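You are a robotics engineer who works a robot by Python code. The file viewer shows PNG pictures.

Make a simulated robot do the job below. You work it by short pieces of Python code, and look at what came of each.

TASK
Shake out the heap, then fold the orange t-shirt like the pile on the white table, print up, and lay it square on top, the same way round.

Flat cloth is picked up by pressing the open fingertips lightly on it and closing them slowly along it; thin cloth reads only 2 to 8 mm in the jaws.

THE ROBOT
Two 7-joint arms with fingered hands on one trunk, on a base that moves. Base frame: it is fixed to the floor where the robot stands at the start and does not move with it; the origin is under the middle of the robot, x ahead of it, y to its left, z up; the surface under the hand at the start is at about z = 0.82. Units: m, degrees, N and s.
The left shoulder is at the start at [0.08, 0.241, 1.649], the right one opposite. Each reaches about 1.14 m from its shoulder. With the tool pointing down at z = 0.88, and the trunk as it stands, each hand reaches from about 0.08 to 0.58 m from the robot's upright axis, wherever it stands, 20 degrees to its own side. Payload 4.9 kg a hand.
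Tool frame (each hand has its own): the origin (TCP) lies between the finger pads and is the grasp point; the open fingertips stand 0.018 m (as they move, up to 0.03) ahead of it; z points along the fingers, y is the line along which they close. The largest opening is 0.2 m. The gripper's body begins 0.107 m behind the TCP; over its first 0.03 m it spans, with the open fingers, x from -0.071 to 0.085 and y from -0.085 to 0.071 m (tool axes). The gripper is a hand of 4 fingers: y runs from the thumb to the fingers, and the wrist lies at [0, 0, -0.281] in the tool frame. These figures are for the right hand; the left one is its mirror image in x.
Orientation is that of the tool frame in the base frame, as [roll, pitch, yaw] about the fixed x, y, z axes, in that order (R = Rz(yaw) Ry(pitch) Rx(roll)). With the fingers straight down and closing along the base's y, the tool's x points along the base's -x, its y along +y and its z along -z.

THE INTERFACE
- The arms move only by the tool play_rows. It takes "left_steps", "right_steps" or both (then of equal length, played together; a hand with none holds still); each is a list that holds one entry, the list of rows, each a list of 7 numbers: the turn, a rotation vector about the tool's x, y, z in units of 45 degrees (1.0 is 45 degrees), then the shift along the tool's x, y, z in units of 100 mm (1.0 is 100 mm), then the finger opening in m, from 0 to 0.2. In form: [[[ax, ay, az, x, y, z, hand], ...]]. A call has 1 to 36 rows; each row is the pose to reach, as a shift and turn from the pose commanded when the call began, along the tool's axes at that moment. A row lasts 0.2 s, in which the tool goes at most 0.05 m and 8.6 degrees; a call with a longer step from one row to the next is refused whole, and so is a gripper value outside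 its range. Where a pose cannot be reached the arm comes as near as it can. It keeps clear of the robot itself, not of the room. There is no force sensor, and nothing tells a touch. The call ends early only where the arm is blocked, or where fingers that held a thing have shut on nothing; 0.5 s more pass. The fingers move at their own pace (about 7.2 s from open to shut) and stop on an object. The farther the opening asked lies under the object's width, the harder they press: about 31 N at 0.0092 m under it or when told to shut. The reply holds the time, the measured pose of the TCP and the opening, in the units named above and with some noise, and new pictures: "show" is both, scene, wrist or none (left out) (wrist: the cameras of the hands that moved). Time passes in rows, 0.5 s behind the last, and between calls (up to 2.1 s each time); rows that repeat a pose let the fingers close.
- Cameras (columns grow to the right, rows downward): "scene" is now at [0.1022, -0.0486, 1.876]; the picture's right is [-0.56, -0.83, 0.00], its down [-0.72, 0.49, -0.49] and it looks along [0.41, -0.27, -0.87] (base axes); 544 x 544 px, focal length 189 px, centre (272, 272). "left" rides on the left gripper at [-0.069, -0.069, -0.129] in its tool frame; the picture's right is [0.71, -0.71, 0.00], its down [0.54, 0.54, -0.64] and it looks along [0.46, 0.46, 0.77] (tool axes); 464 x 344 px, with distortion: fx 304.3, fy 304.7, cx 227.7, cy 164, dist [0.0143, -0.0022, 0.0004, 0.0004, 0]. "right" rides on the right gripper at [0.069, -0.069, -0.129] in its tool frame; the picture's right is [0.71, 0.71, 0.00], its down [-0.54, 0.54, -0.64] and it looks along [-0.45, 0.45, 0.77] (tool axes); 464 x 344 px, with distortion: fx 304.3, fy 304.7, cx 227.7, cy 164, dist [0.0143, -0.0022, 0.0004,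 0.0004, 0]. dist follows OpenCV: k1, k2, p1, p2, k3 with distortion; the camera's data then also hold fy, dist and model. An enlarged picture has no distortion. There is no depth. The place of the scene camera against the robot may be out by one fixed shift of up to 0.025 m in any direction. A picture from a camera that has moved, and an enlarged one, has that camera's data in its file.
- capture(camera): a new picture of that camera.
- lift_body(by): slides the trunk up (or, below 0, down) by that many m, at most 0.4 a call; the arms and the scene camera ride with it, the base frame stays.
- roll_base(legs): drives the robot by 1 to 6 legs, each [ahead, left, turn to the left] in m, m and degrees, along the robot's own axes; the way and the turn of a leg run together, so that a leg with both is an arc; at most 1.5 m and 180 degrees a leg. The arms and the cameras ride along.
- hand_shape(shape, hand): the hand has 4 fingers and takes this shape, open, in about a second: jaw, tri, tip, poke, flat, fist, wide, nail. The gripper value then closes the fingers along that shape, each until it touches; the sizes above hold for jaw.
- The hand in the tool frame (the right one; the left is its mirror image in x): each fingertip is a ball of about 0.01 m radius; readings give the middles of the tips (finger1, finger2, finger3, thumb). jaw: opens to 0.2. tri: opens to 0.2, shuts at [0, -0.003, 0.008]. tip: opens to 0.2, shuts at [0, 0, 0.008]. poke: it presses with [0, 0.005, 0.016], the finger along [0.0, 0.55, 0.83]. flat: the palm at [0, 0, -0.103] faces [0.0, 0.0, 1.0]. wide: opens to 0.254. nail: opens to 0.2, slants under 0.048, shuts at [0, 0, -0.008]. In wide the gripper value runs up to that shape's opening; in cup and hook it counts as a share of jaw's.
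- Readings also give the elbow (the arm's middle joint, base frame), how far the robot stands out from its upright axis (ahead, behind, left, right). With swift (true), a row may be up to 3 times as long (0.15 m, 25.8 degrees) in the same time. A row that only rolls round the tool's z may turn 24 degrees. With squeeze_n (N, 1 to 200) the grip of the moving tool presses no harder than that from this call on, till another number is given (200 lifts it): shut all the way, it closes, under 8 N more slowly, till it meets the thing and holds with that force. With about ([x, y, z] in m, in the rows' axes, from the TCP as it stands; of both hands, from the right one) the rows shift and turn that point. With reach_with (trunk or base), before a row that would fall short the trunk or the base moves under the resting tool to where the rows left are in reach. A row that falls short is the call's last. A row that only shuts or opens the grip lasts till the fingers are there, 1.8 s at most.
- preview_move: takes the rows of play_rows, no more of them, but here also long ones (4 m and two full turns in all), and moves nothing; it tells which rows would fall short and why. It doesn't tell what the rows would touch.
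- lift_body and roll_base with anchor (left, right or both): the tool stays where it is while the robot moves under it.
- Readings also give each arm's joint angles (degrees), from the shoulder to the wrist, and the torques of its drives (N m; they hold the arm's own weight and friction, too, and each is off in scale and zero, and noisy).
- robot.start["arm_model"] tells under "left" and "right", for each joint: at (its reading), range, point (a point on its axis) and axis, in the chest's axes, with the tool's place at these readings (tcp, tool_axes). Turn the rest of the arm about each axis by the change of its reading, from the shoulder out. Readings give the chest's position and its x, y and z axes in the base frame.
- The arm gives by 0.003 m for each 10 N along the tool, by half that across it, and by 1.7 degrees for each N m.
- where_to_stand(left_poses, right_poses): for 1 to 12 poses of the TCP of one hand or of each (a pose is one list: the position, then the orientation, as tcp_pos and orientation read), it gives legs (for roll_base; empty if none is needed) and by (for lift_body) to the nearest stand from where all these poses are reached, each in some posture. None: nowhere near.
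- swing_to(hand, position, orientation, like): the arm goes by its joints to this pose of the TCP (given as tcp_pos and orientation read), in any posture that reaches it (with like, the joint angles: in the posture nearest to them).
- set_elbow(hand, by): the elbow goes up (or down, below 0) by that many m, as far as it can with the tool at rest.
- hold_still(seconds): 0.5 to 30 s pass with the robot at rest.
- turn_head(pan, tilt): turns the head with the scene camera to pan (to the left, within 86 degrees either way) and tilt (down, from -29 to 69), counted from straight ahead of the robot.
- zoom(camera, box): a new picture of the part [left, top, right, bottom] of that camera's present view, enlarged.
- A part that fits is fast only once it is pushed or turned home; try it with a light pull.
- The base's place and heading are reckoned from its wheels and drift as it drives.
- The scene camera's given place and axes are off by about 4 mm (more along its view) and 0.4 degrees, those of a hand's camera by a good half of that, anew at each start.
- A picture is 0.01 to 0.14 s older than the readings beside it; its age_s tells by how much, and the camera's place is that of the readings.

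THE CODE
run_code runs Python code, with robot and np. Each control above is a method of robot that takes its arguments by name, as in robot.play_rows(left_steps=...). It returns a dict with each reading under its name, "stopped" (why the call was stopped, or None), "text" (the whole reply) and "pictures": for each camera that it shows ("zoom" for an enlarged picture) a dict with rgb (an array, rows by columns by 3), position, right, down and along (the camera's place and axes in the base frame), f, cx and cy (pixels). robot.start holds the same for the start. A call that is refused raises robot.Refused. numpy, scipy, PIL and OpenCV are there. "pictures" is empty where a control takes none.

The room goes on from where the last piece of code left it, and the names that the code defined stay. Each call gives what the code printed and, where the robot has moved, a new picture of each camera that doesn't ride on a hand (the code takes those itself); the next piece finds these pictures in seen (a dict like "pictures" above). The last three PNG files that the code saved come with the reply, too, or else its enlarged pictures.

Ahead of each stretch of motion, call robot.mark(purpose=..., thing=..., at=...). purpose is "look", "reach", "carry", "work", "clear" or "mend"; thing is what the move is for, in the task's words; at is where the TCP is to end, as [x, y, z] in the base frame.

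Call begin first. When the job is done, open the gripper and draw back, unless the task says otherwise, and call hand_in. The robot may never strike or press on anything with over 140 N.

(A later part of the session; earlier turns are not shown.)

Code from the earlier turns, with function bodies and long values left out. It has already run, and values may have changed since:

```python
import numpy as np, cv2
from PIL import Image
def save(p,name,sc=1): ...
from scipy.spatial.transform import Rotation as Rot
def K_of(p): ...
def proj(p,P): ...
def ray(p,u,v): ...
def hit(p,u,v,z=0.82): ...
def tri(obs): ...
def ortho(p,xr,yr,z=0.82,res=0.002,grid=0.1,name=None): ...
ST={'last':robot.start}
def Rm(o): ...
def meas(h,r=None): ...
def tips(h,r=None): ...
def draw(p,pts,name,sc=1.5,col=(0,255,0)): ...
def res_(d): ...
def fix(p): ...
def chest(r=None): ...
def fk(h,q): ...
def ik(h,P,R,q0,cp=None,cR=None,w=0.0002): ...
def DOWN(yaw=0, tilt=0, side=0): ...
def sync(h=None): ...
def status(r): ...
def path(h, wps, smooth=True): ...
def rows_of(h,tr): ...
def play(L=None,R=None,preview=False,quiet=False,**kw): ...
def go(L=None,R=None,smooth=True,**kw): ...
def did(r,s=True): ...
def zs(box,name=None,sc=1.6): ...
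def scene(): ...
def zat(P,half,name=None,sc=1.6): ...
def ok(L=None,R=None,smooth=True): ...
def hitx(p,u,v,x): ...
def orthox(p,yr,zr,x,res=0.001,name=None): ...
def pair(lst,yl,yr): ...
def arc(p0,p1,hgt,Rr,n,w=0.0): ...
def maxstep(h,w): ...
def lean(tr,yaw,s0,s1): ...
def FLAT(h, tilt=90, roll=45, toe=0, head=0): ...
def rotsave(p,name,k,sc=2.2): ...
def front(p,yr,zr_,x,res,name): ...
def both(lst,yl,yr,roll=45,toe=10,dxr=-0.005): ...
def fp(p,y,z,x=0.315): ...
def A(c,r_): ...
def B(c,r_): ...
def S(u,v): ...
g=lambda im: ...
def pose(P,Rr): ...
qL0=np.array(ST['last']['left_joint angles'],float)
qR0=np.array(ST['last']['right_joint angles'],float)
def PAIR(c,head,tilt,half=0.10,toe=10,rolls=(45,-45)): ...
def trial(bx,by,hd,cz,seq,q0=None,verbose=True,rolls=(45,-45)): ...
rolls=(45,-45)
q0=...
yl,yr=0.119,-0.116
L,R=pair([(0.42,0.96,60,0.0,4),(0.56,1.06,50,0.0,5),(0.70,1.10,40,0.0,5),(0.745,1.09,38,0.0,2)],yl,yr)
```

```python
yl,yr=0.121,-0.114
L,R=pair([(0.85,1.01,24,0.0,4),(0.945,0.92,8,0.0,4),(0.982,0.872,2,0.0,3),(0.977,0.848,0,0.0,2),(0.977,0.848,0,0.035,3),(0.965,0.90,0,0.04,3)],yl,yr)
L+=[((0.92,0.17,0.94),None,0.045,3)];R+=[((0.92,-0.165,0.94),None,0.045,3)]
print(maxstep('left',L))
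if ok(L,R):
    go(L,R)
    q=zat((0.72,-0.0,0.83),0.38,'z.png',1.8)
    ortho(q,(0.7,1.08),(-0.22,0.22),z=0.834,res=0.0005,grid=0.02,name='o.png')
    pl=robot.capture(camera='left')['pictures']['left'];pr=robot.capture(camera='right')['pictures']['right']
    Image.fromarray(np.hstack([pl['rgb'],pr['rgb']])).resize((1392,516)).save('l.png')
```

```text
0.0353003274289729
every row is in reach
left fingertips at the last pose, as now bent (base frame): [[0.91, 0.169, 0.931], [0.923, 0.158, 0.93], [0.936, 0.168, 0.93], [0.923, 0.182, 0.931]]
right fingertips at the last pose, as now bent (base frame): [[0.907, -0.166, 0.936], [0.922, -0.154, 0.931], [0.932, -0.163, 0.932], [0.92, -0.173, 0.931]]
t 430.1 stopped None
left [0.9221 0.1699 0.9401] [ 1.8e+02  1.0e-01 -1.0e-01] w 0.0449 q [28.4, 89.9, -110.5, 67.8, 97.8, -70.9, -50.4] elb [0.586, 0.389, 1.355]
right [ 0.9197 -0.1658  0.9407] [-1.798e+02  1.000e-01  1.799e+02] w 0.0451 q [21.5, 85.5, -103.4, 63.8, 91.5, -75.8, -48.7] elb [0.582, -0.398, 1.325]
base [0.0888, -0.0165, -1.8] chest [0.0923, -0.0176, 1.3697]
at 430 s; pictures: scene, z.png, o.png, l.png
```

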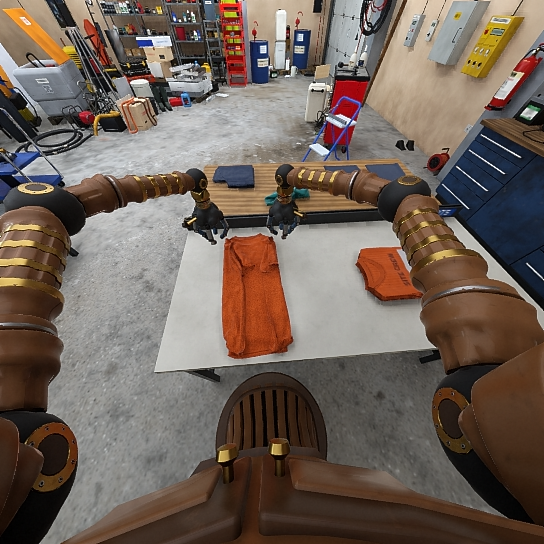

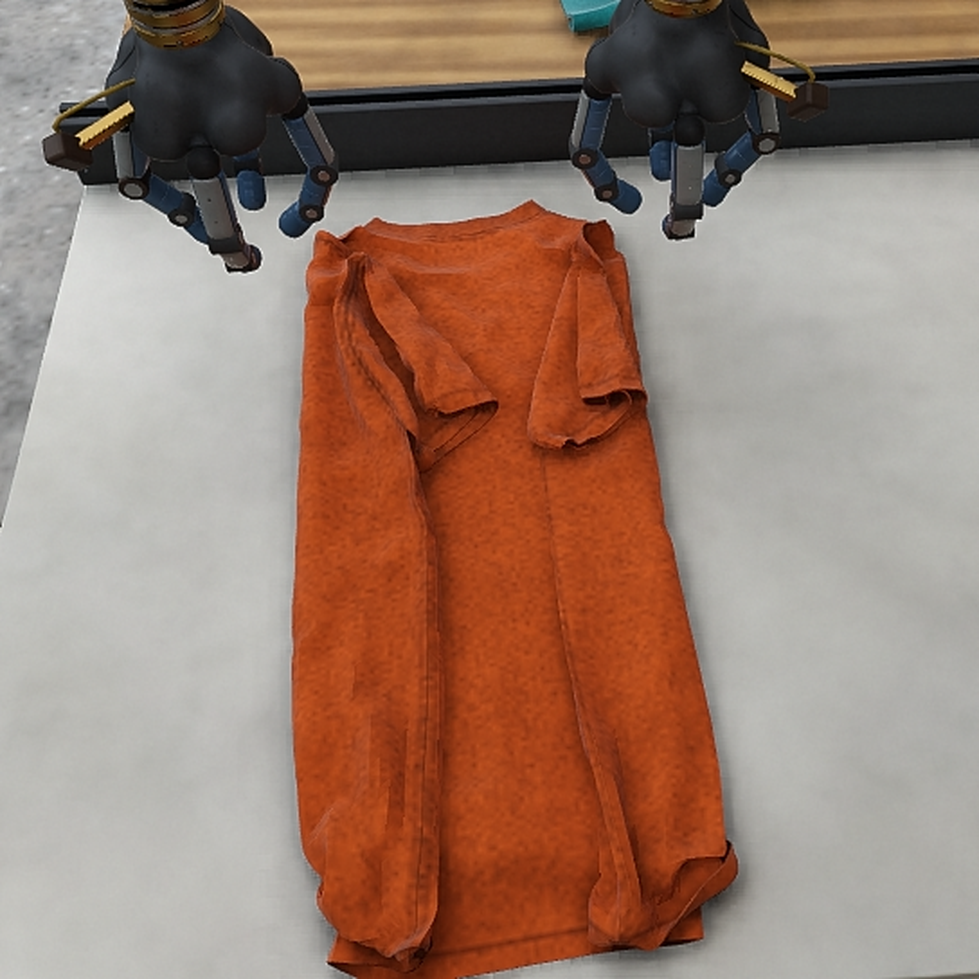

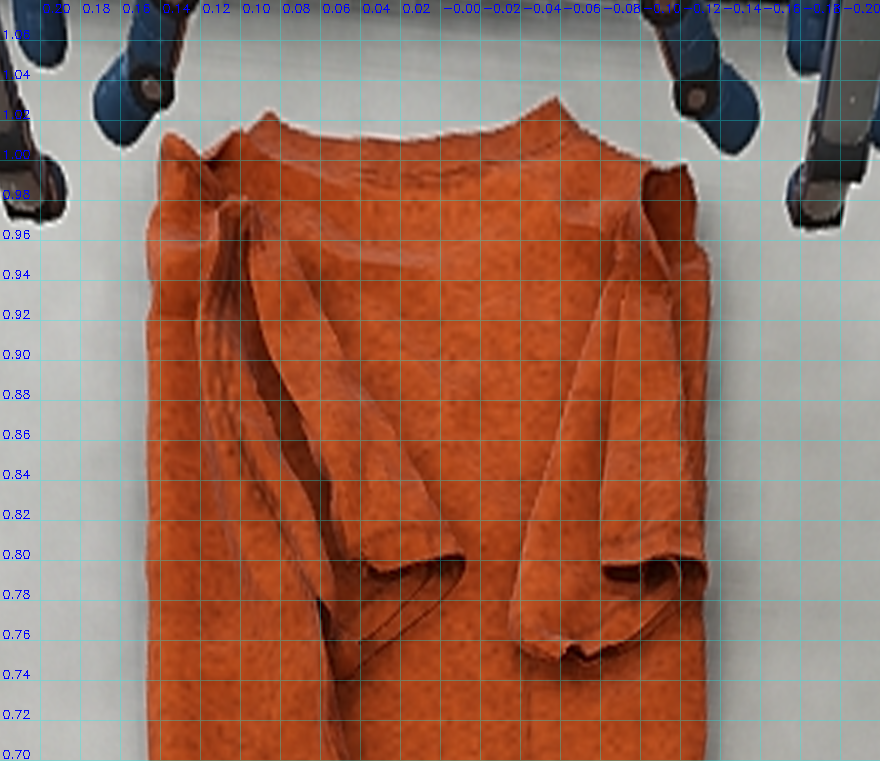

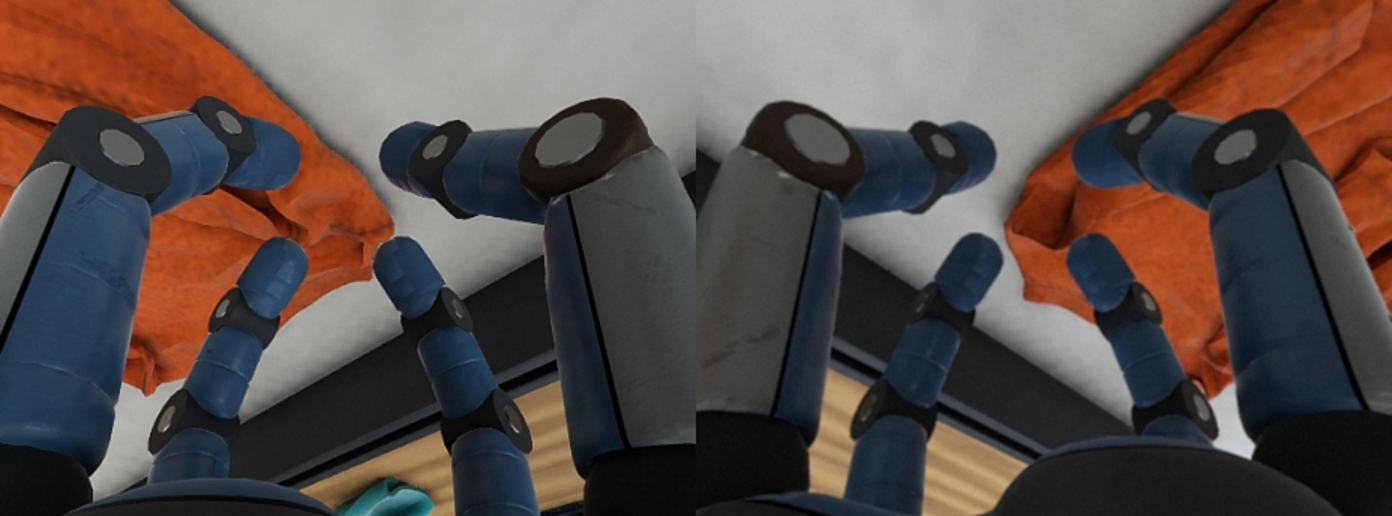

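```python
qA=zat((0.86,0.0,0.84),0.17,'z.png',1.8)
L=[((0.81,0.125,0.915),DOWN(160,0),0.045,5)]
R=[((0.82,-0.22,0.93),DOWN(20,0),0.045,5)]
if ok(L,R):
    robot.mark(purpose='mend',thing='orange t-shirt',at=[0.85,-0.04,0.853])
    go(L,R)
    pl=robot.capture(camera='left')['pictures']['left'];pr=robot.capture(camera='right')['pictures']['right']
    Image.fromarray((np.clip((np.hstack([pl['rgb'],pr['rgb']])/255.)**0.75,0,1)*255).astype('uint8')).resize((1856,688),Image.BICUBIC).save('l.png')
```

```text
every row is in reach
left fingertips at the last pose, as now bent (base frame): [[0.783, 0.136, 0.906], [0.802, 0.095, 0.906], [0.843, 0.114, 0.906], [0.824, 0.156, 0.906]]
right fingertips at the last pose, as now bent (base frame): [[0.79, -0.231, 0.922], [0.809, -0.19, 0.922], [0.85, -0.209, 0.922], [0.831, -0.25, 0.922]]
t 432.3 stopped None
left [0.8127 0.1251 0.914 ] [-179.8    0.   -19.8] w 0.0449 q [33.3, 90.2, -113.6, 89.9, 89.8, -66.4, -51.5] elb [0.57, 0.424, 1.364]
right [ 0.8197 -0.2203  0.9307] [ 179.8    0.  -160.3] w 0.0451 q [36.1, 86.6, -107.2, 87.9, 87.0, -72.4, -58.5] elb [0.534, -0.502, 1.34]
base [0.0888, -0.0165, -1.8] chest [0.0914, -0.0181, 1.3786]
at 432 s; pictures: scene, z.png, l.png
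```

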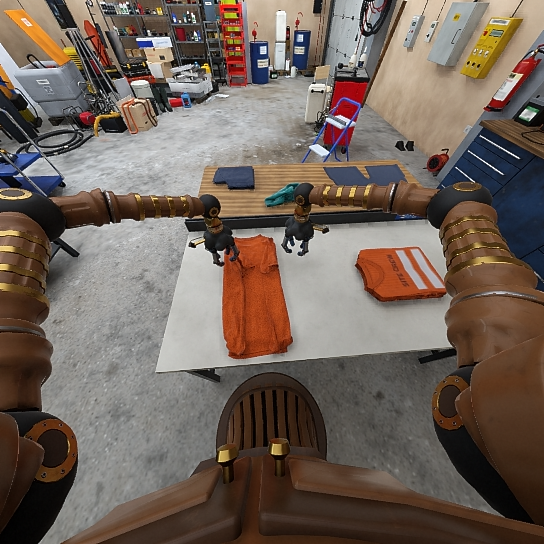

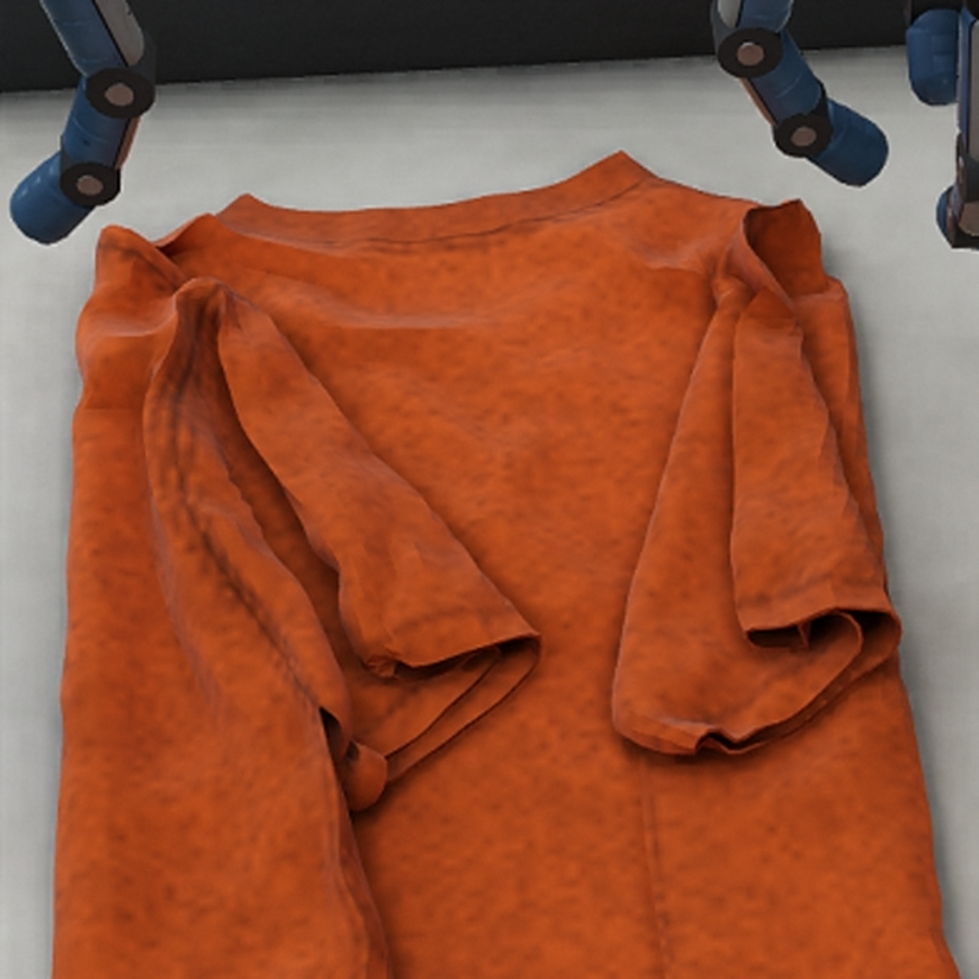

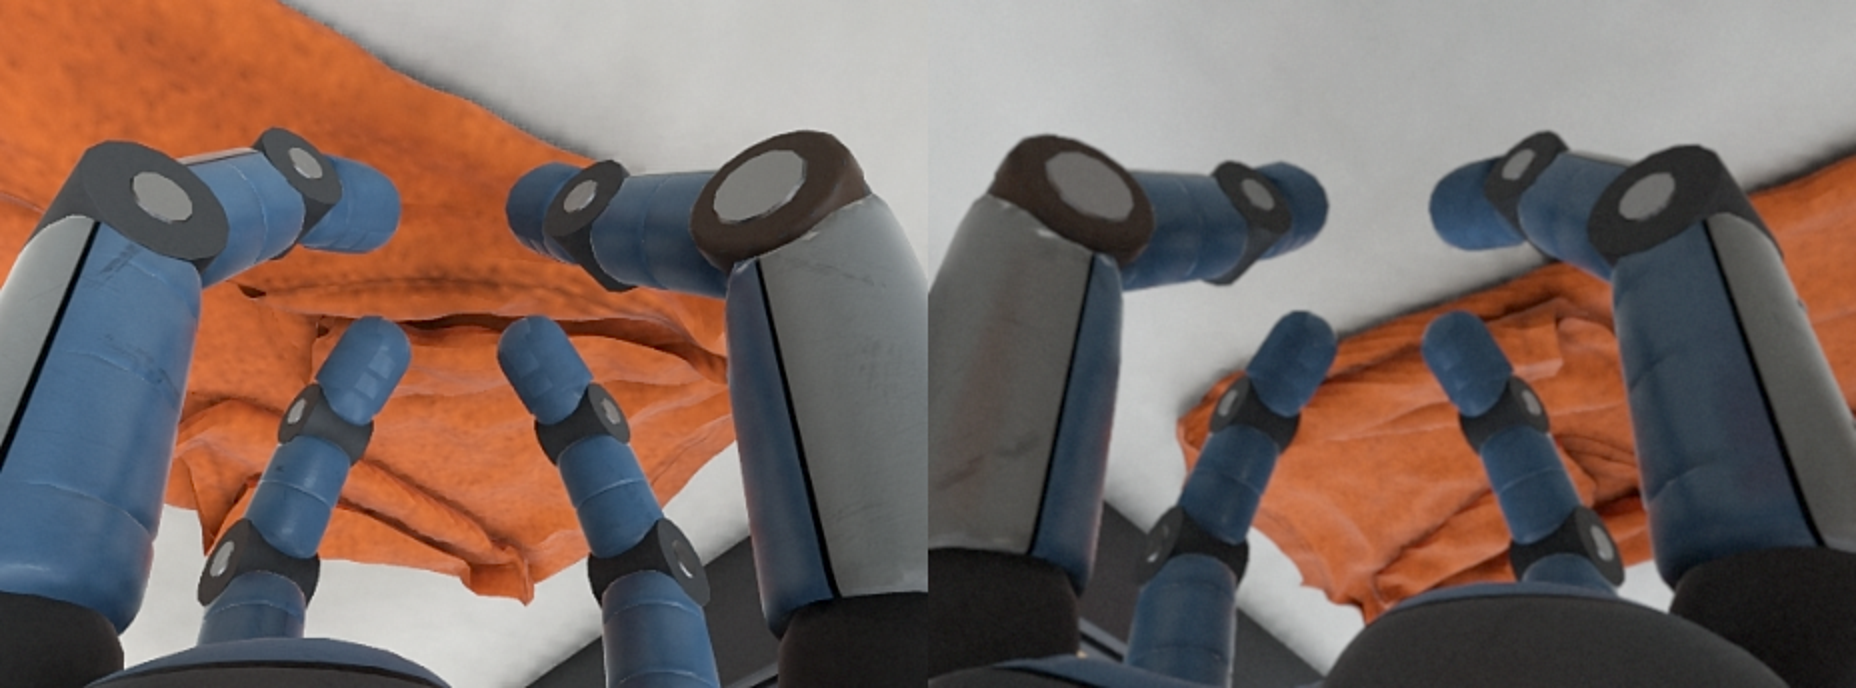

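```python
for nm,a,p_,b in [('Ltop',(375,665),pl,(322,320)),('Lfold',(538,637),pl,(313,372)),('Lpit',(325,712),pl,(243,288)),('Rtop',(748,632),pr,(1558-928,372)),('Rout',(897,618),pr,(1555-928,310))]:
    print(nm,tri([(qA,a[0]/1.8,a[1]/1.8),(p_,b[0]/2,b[1]/2)]))
```

```text
Ltop (array([0.7899942 , 0.04150068, 0.84239286]), [np.float64(0.00022894420380973818), np.float64(0.00022894420380975835)])
Lfold (array([ 0.80130801, -0.01019931,  0.82712917]), [np.float64(0.004833095948506827), np.float64(0.004833095948506914)])
Lpit (array([0.75833223, 0.05708005, 0.85981462]), [np.float64(0.0015112645976317462), np.float64(0.0015112645976317358)])
Rtop (array([ 0.78905386, -0.08220826,  0.84335305]), [np.float64(0.00033162246450534283), np.float64(0.00033162246450519)])
Rout (array([ 0.78025399, -0.13094137,  0.85491887]), [np.float64(1.5917769039977337e-05), np.float64(1.5917769039736847e-05)])
at 432 s; pictures: none, as the robot has not moved
```

```python
L=[((0.812,0.11,0.866),DOWN(155,0),0.04,3),((0.818,0.06,0.854),None,0.04,3),((0.838,0.005,0.850),None,0.04,3),((0.86,-0.032,0.850),None,0.04,3),((0.868,-0.035,0.90),None,0.04,2),((0.86,0.12,0.93),None,0.04,5)]
R=[((0.80,-0.29,0.93),None,0.045,6),(None,None,None,8),((0.785,-0.20,0.91),None,0.045,5)]
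if ok(L,R):
    go(L,R)
    qA=zat((0.86,0.0,0.84),0.19,'z.png',1.8)
    ortho(qA,(0.7,1.08),(-0.22,0.22),z=0.834,res=0.0005,grid=0.02,name='o.png')
```

```text
every row is in reach
left fingertips at the last pose, as now bent (base frame): [[0.834, 0.134, 0.921], [0.849, 0.091, 0.921], [0.892, 0.107, 0.921], [0.876, 0.149, 0.921]]
right fingertips at the last pose, as now bent (base frame): [[0.755, -0.211, 0.902], [0.774, -0.17, 0.902], [0.815, -0.189, 0.902], [0.796, -0.23, 0.902]]
Traceback (most recent call last):
  File "code129", line 4, in <module>
    go(L,R)
    ~~^^^^^
  File "code7", line 62, in go
    return play(None if L is None else path('left',L,smooth),None if R is None else path('right',R,smooth),**kw)
  File "code7", line 52, in play
    r=robot.play_rows(**{h+'_steps':[rows_of(h,t[i:i+36])] for h,t in tr.items()},**kw);ST['last']=r
Refused: row 19 steps farther than a row can; nothing moved
at 432 s; pictures: scene
```

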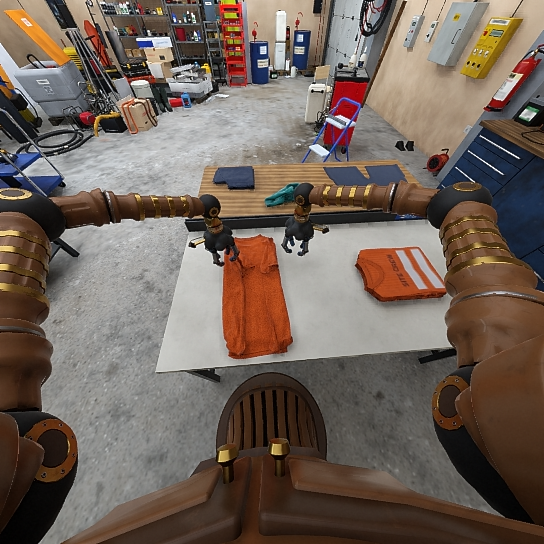

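```python
L[-1]=((0.86,0.14,0.93),None,0.04,7)
R=[((0.80,-0.29,0.93),None,0.045,6),(None,None,None,9),((0.785,-0.20,0.91),None,0.045,6)]
print(maxstep('left',L))
go(L,R)
qA=zat((0.86,0.0,0.84),0.19,'z.png',1.8)
ortho(qA,(0.7,1.08),(-0.22,0.22),z=0.834,res=0.0005,grid=0.02,name='o.png');
```

```text
0.04331009812767751
t 437.7 stopped None
left [0.8627 0.1419 0.9291] [-1.799e+02  1.000e-01 -2.500e+01] w 0.0393 q [31.6, 89.4, -111.0, 80.6, 92.7, -69.1, -64.8] elb [0.576, 0.411, 1.359]
right [ 0.785  -0.1998  0.9102] [ 179.8    0.  -160.3] w 0.0451 q [36.6, 85.6, -109.0, 93.4, 84.0, -71.1, -52.7] elb [0.531, -0.505, 1.331]
base [0.0888, -0.0165, -1.8] chest [0.0914, -0.018, 1.3783]
at 438 s; pictures: scene, z.png, o.png
```

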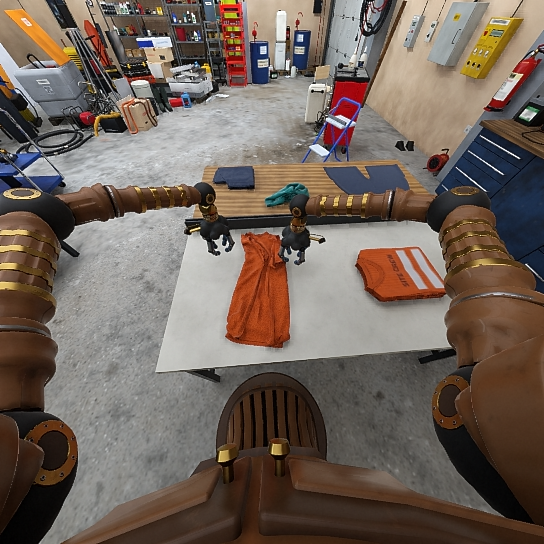

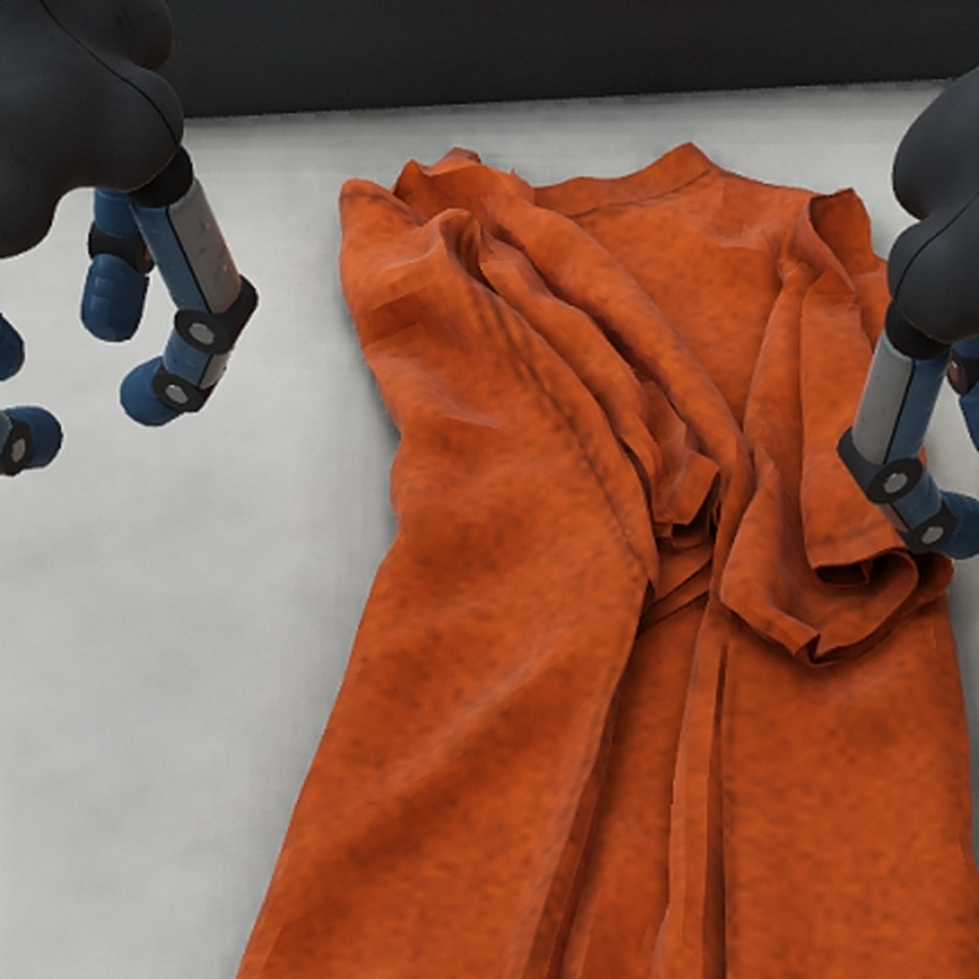

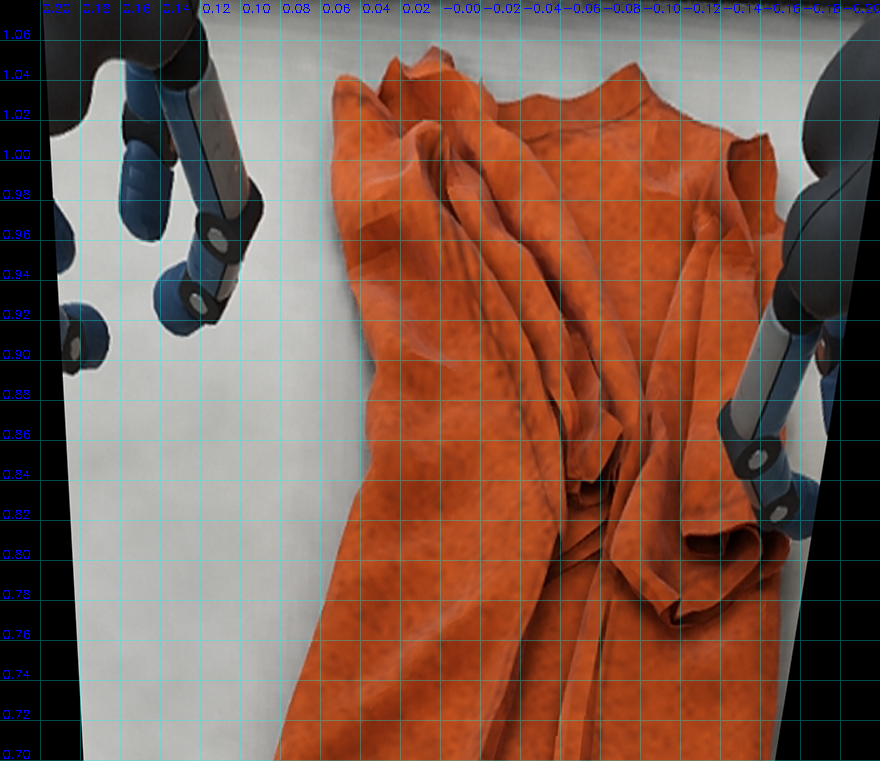

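```python
q=zat((0.72,-0.03,0.83),0.38,'z.png',1.8)
ortho(q,(0.3,1.1),(-0.3,0.3),z=0.83,res=0.0008,grid=0.05,name='o.png')
pl=robot.capture(camera='left')['pictures']['left'];pr=robot.capture(camera='right')['pictures']['right']
Image.fromarray((np.clip((np.hstack([pl['rgb'],pr['rgb']])/255.)**0.75,0,1)*255).astype('uint8')).resize((1856,688),Image.BICUBIC).save('l.png')
```

```text
at 438 s; pictures: z.png, o.png, l.png
```

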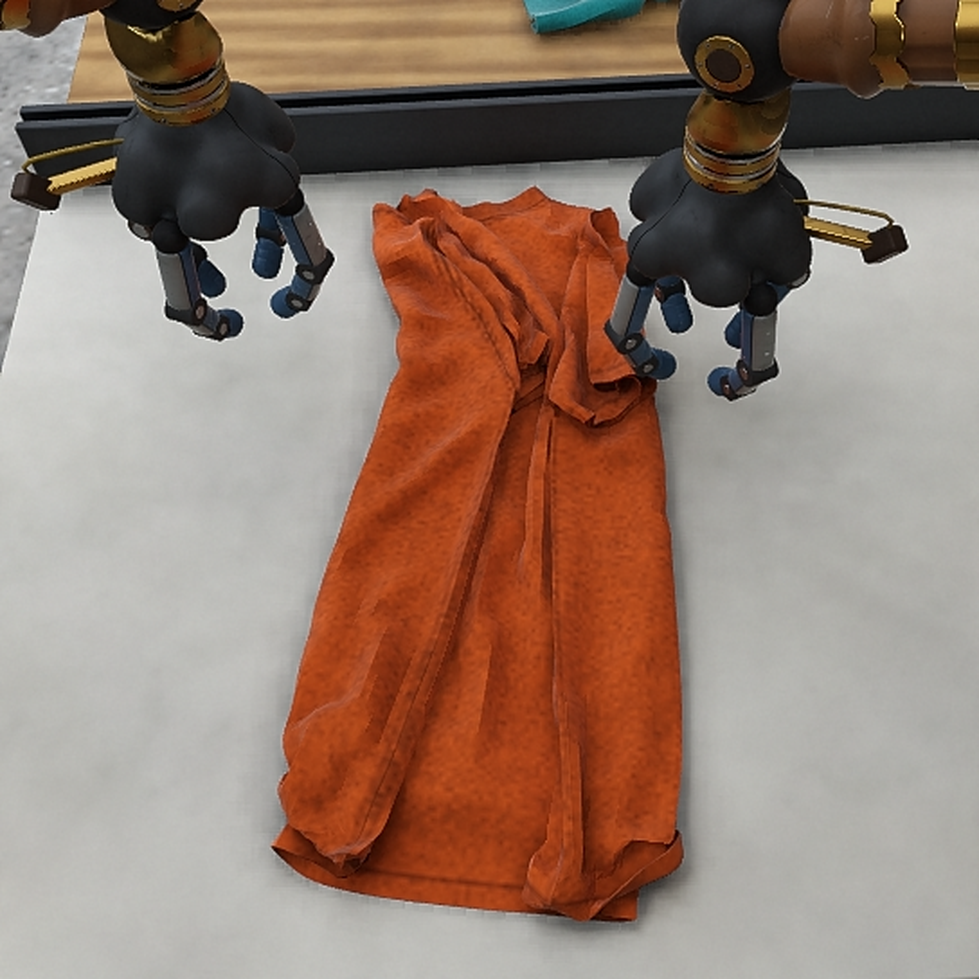

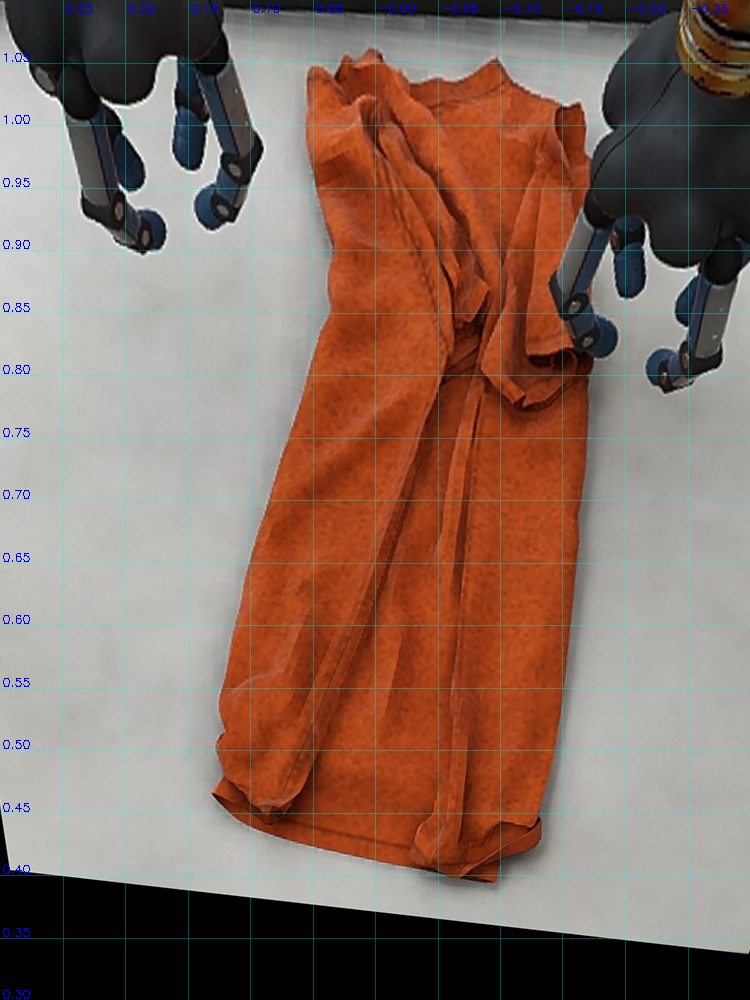

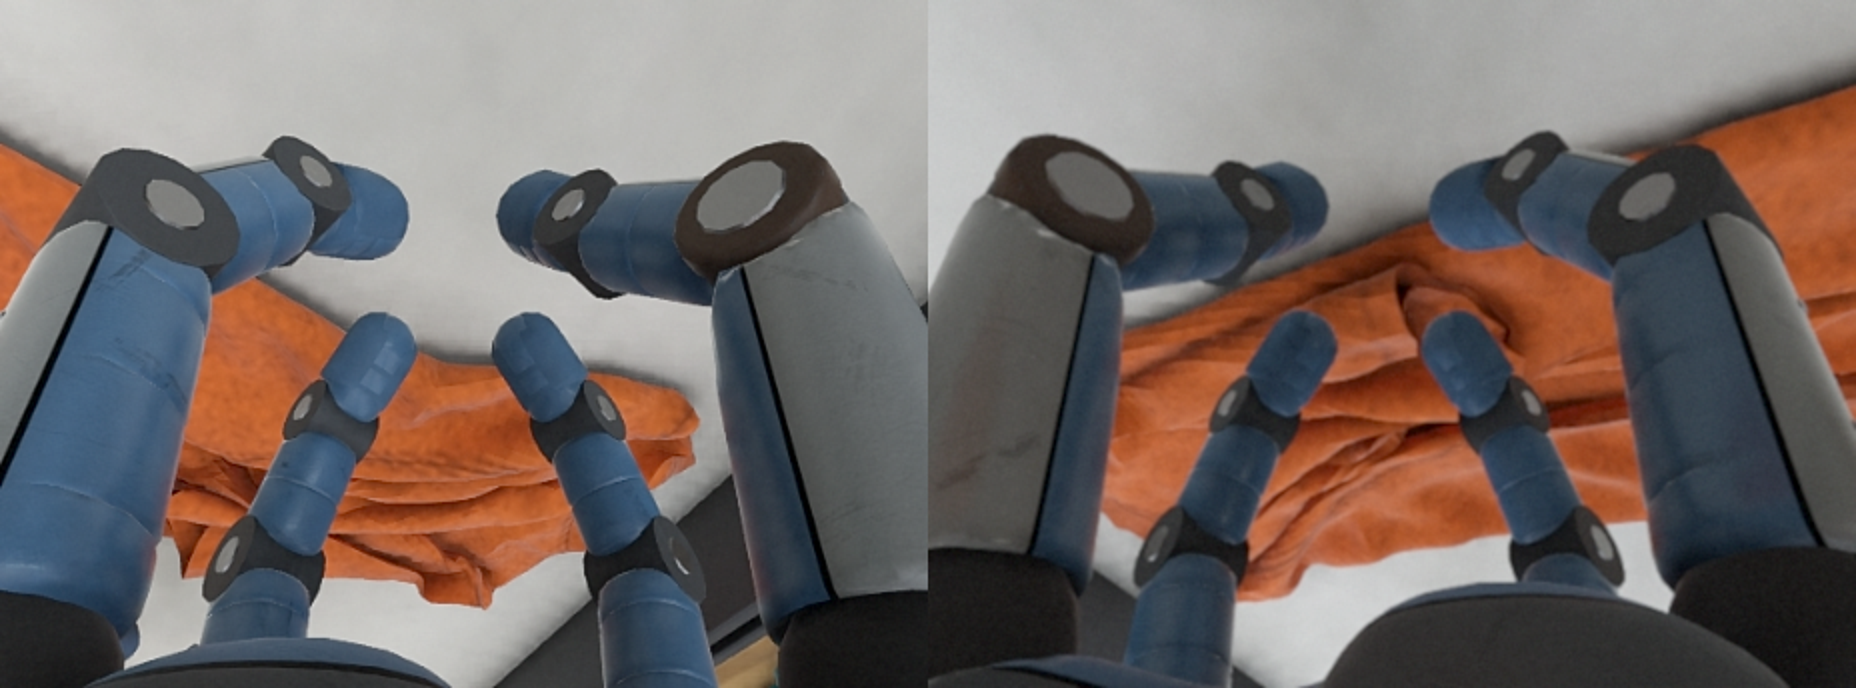

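```python
print(tri([(qA,925/1.8,556/1.8),(pr,(1400-928)/2,278/2)]))
print(tri([(qA,815/1.8,568/1.8),(pr,(1420-928)/2,350/2)]))
zr=robot.zoom(camera='right',box=[150,90,330,250])['pictures']['zoom'];im=(np.clip((zr['rgb']/255.)**0.7,0,1)*255).astype('uint8');Image.fromarray(im).resize((im.shape[1]*2,im.shape[0]*2),Image.BICUBIC).save('r.png');print(im.shape)
qB=zat((0.83,-0.11,0.85),0.09,'z.png',1.7)
```

```text
(array([ 0.79665206, -0.16311839,  0.85128227]), [np.float64(0.0027673824821321576), np.float64(0.002767382482132033)])
(array([ 0.80435014, -0.12148884,  0.84357246]), [np.float64(0.0002635422523886676), np.float64(0.0002635422523887251)])
(348, 464, 3)
at 438 s; pictures: r.png, z.png
```

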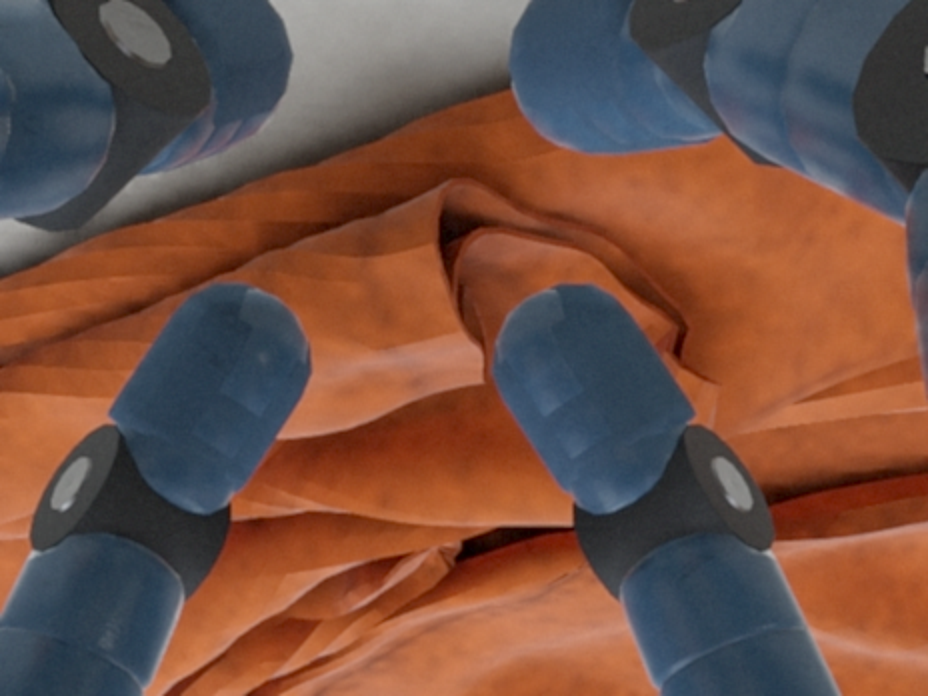

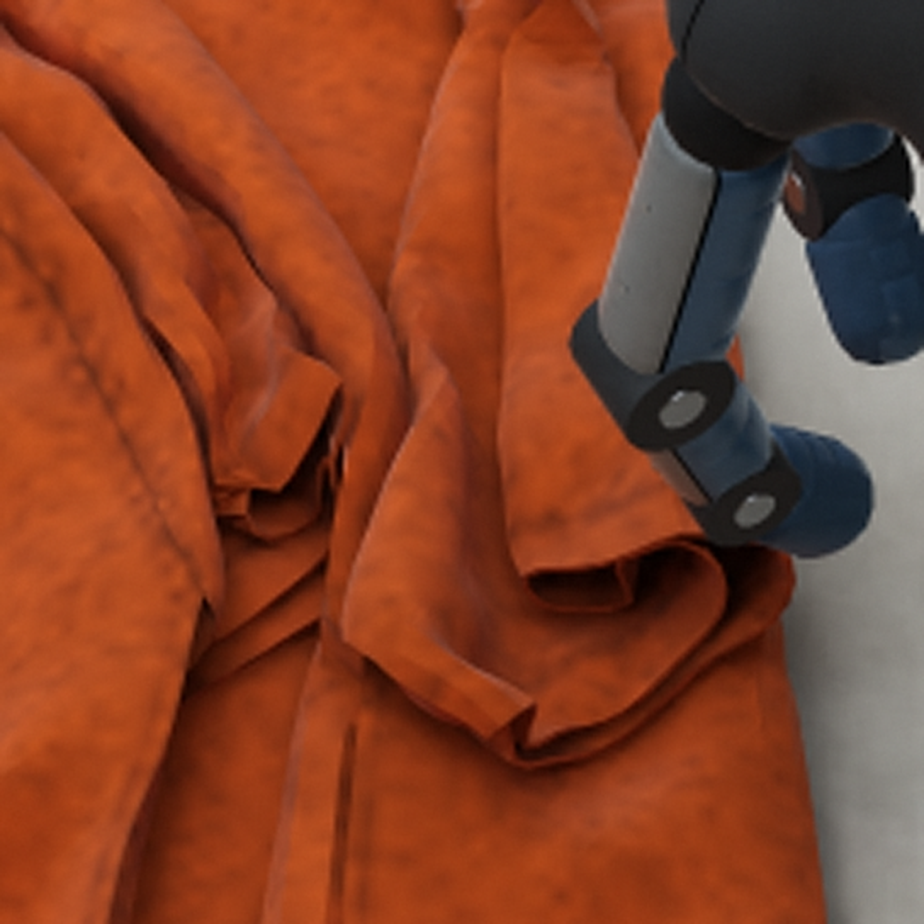

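```python
L=[((0.875,0.03,0.90),DOWN(135,0),0.04,5),((0.875,0.002,0.868),None,0.04,3),((0.875,0.002,0.848),None,0.04,2),((0.876,0.074,0.847),None,0.04,6),((0.876,0.078,0.90),None,0.04,3),((0.85,0.13,0.925),None,0.04,3)]
R=[((0.69,-0.15,0.895),DOWN(45,0),0.04,5),((0.675,-0.122,0.866),None,0.04,3),((0.675,-0.122,0.846),None,0.04,2),(None,None,0.04,6),((0.68,-0.125,0.895),None,0.04,3),((0.76,-0.17,0.915),DOWN(25,0),0.04,3)]
tl,tr=path('left',L),path('right',R);print(maxstep('left',L),maxstep('right',R),np.round([np.linalg.norm(a[0][:2]-b[0][:2]) for a,b in zip(tl,tr)],2))
if ok(L,R):
    robot.mark(purpose='mend',thing='orange t-shirt',at=[0.876,0.074,0.847])
    go(L,R)
    q=zat((0.72,-0.03,0.83),0.38)
    ortho(q,(0.3,1.1),(-0.3,0.3),z=0.83,res=0.0008,grid=0.05,name='o.png')
    qA=zat((0.88,-0.03,0.84),0.19,'z.png',1.8)
    pl=robot.capture(camera='left')['pictures']['left'];pr=robot.capture(camera='right')['pictures']['right']
    Image.fromarray((np.clip((np.hstack([pl['rgb'],pr['rgb']])/255.)**0.75,0,1)*255).astype('uint8')).resize((1856,688),Image.BICUBIC).save('l.png')
```

```text
0.029191944489770562 0.04312680314332043 [0.32 0.3  0.28 0.27 0.26 0.25 0.24 0.24 0.24 0.24 0.24 0.25 0.26 0.27
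 0.28 0.28 0.28 0.28 0.28 0.28 0.29 0.31]
every row is in reach
left fingertips at the last pose, as now bent (base frame): [[0.832, 0.151, 0.916], [0.832, 0.109, 0.916], [0.874, 0.109, 0.916], [0.873, 0.151, 0.916]]
right fingertips at the last pose, as now bent (base frame): [[0.731, -0.184, 0.907], [0.747, -0.141, 0.907], [0.789, -0.157, 0.907], [0.774, -0.199, 0.907]]
t 443.1 stopped None
left [0.8528 0.1305 0.9238] [ 1.799e+02 -1.000e-01 -4.510e+01] w 0.0393 q [31.5, 89.0, -111.1, 82.3, 91.8, -68.6, -82.9] elb [0.576, 0.411, 1.356]
right [ 0.7598 -0.1703  0.9151] [ 179.8    0.  -155. ] w 0.0396 q [35.6, 85.8, -108.9, 97.6, 82.9, -71.6, -52.7] elb [0.536, -0.498, 1.333]
base [0.0888, -0.0165, -1.8] chest [0.0914, -0.0179, 1.3785]
at 443 s; pictures: scene, o.png, z.png, l.png
```

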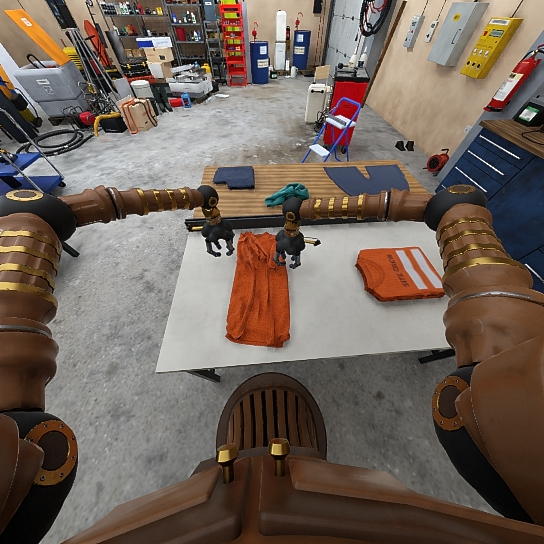

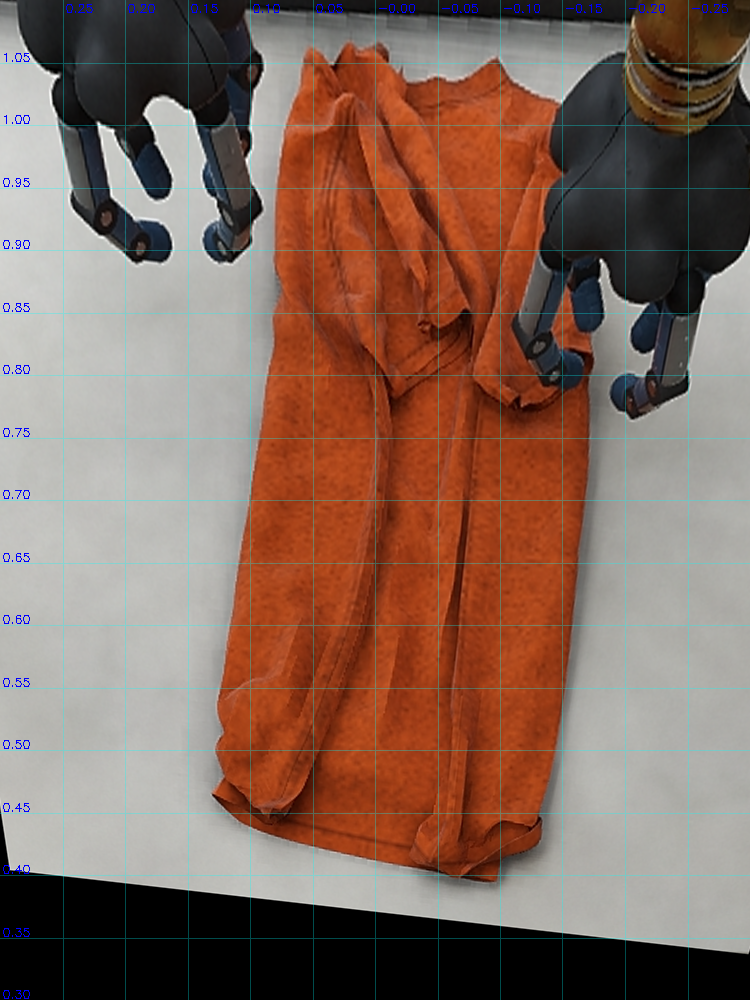

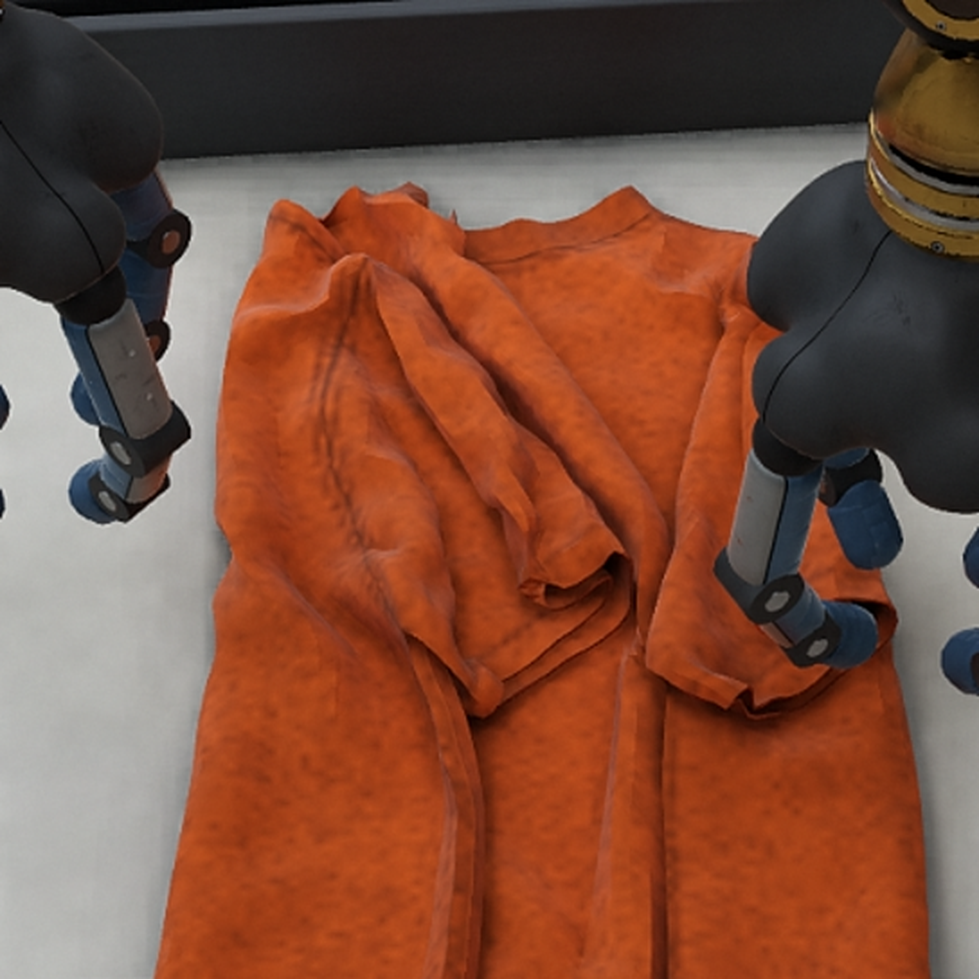

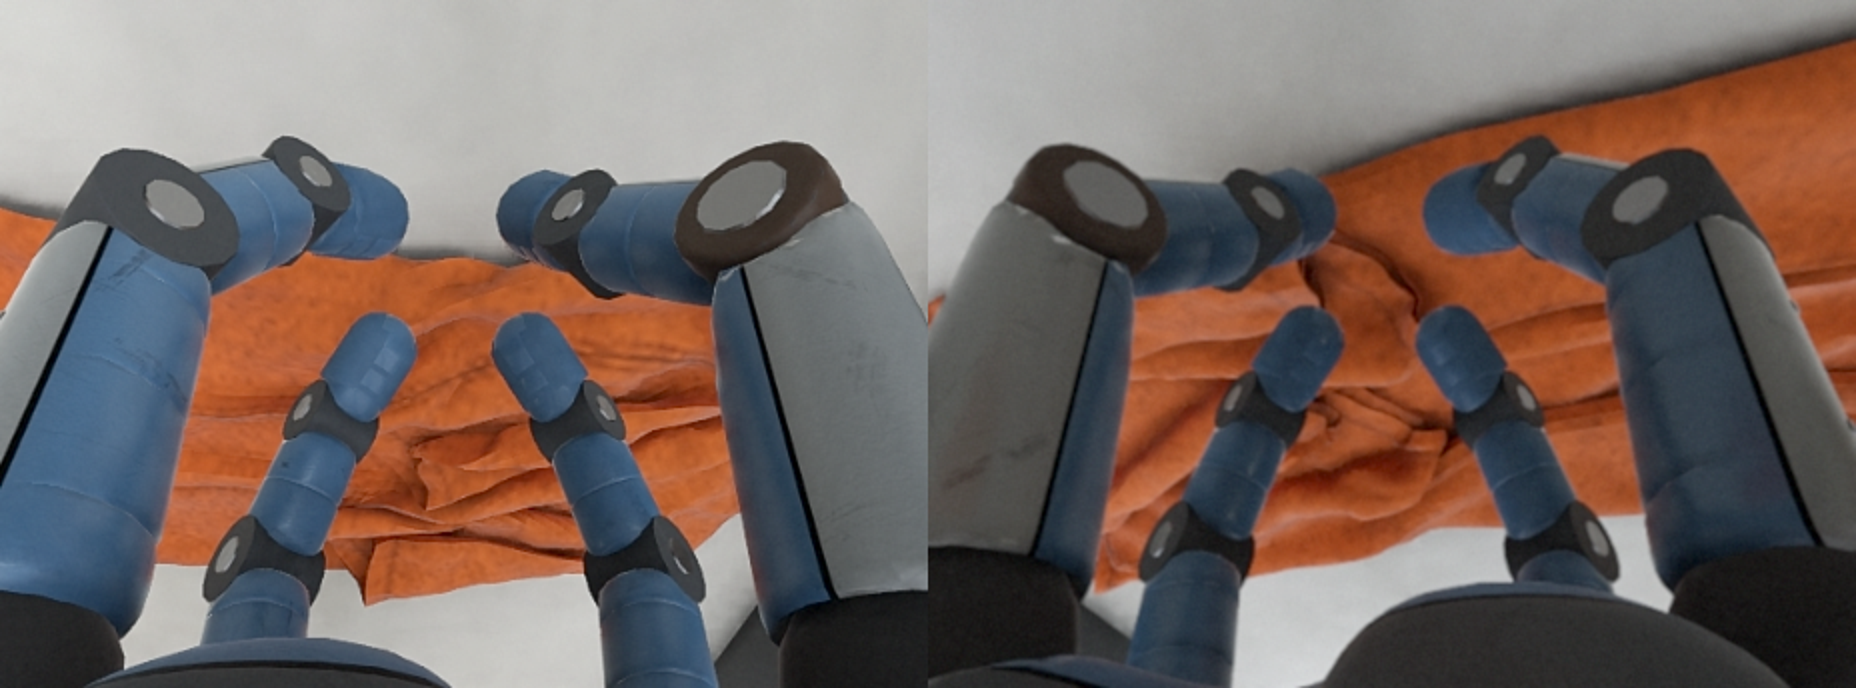

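```python
print(tri([(qA,525/1.8,588/1.8),(pl,452/2,466/2)]))
print(tri([(qA,620/1.8,555/1.8),(pl,428/2,508/2)]))
print(tri([(qA,890/1.8,605/1.8),(pr,(1305-928)/2,250/2)]))
zl=robot.zoom(camera='left',box=[160,180,300,285])['pictures']['zoom'];im=(np.clip((zl['rgb']/255.)**0.8,0,1)*255).astype('uint8');Image.fromarray(im).resize((im.shape[1]*2,im.shape[0]*2),Image.BICUBIC).save('l.png')
ortho(qA,(0.74,0.96),(-0.2,0.06),z=0.845,res=0.0003,grid=0.02,name='o.png');
```

```text
(array([ 0.84382233, -0.04129328,  0.8395973 ]), [np.float64(0.010823149637044182), np.float64(0.010823149637043995)])
(array([ 0.83607493, -0.07408156,  0.85168679]), [np.float64(0.002291725405365051), np.float64(0.0022917254053654267)])
(array([ 0.78826534, -0.16626565,  0.86788301]), [np.float64(0.0017227702884911407), np.float64(0.0017227702884913413)])
at 443 s; pictures: l.png, o.png
```

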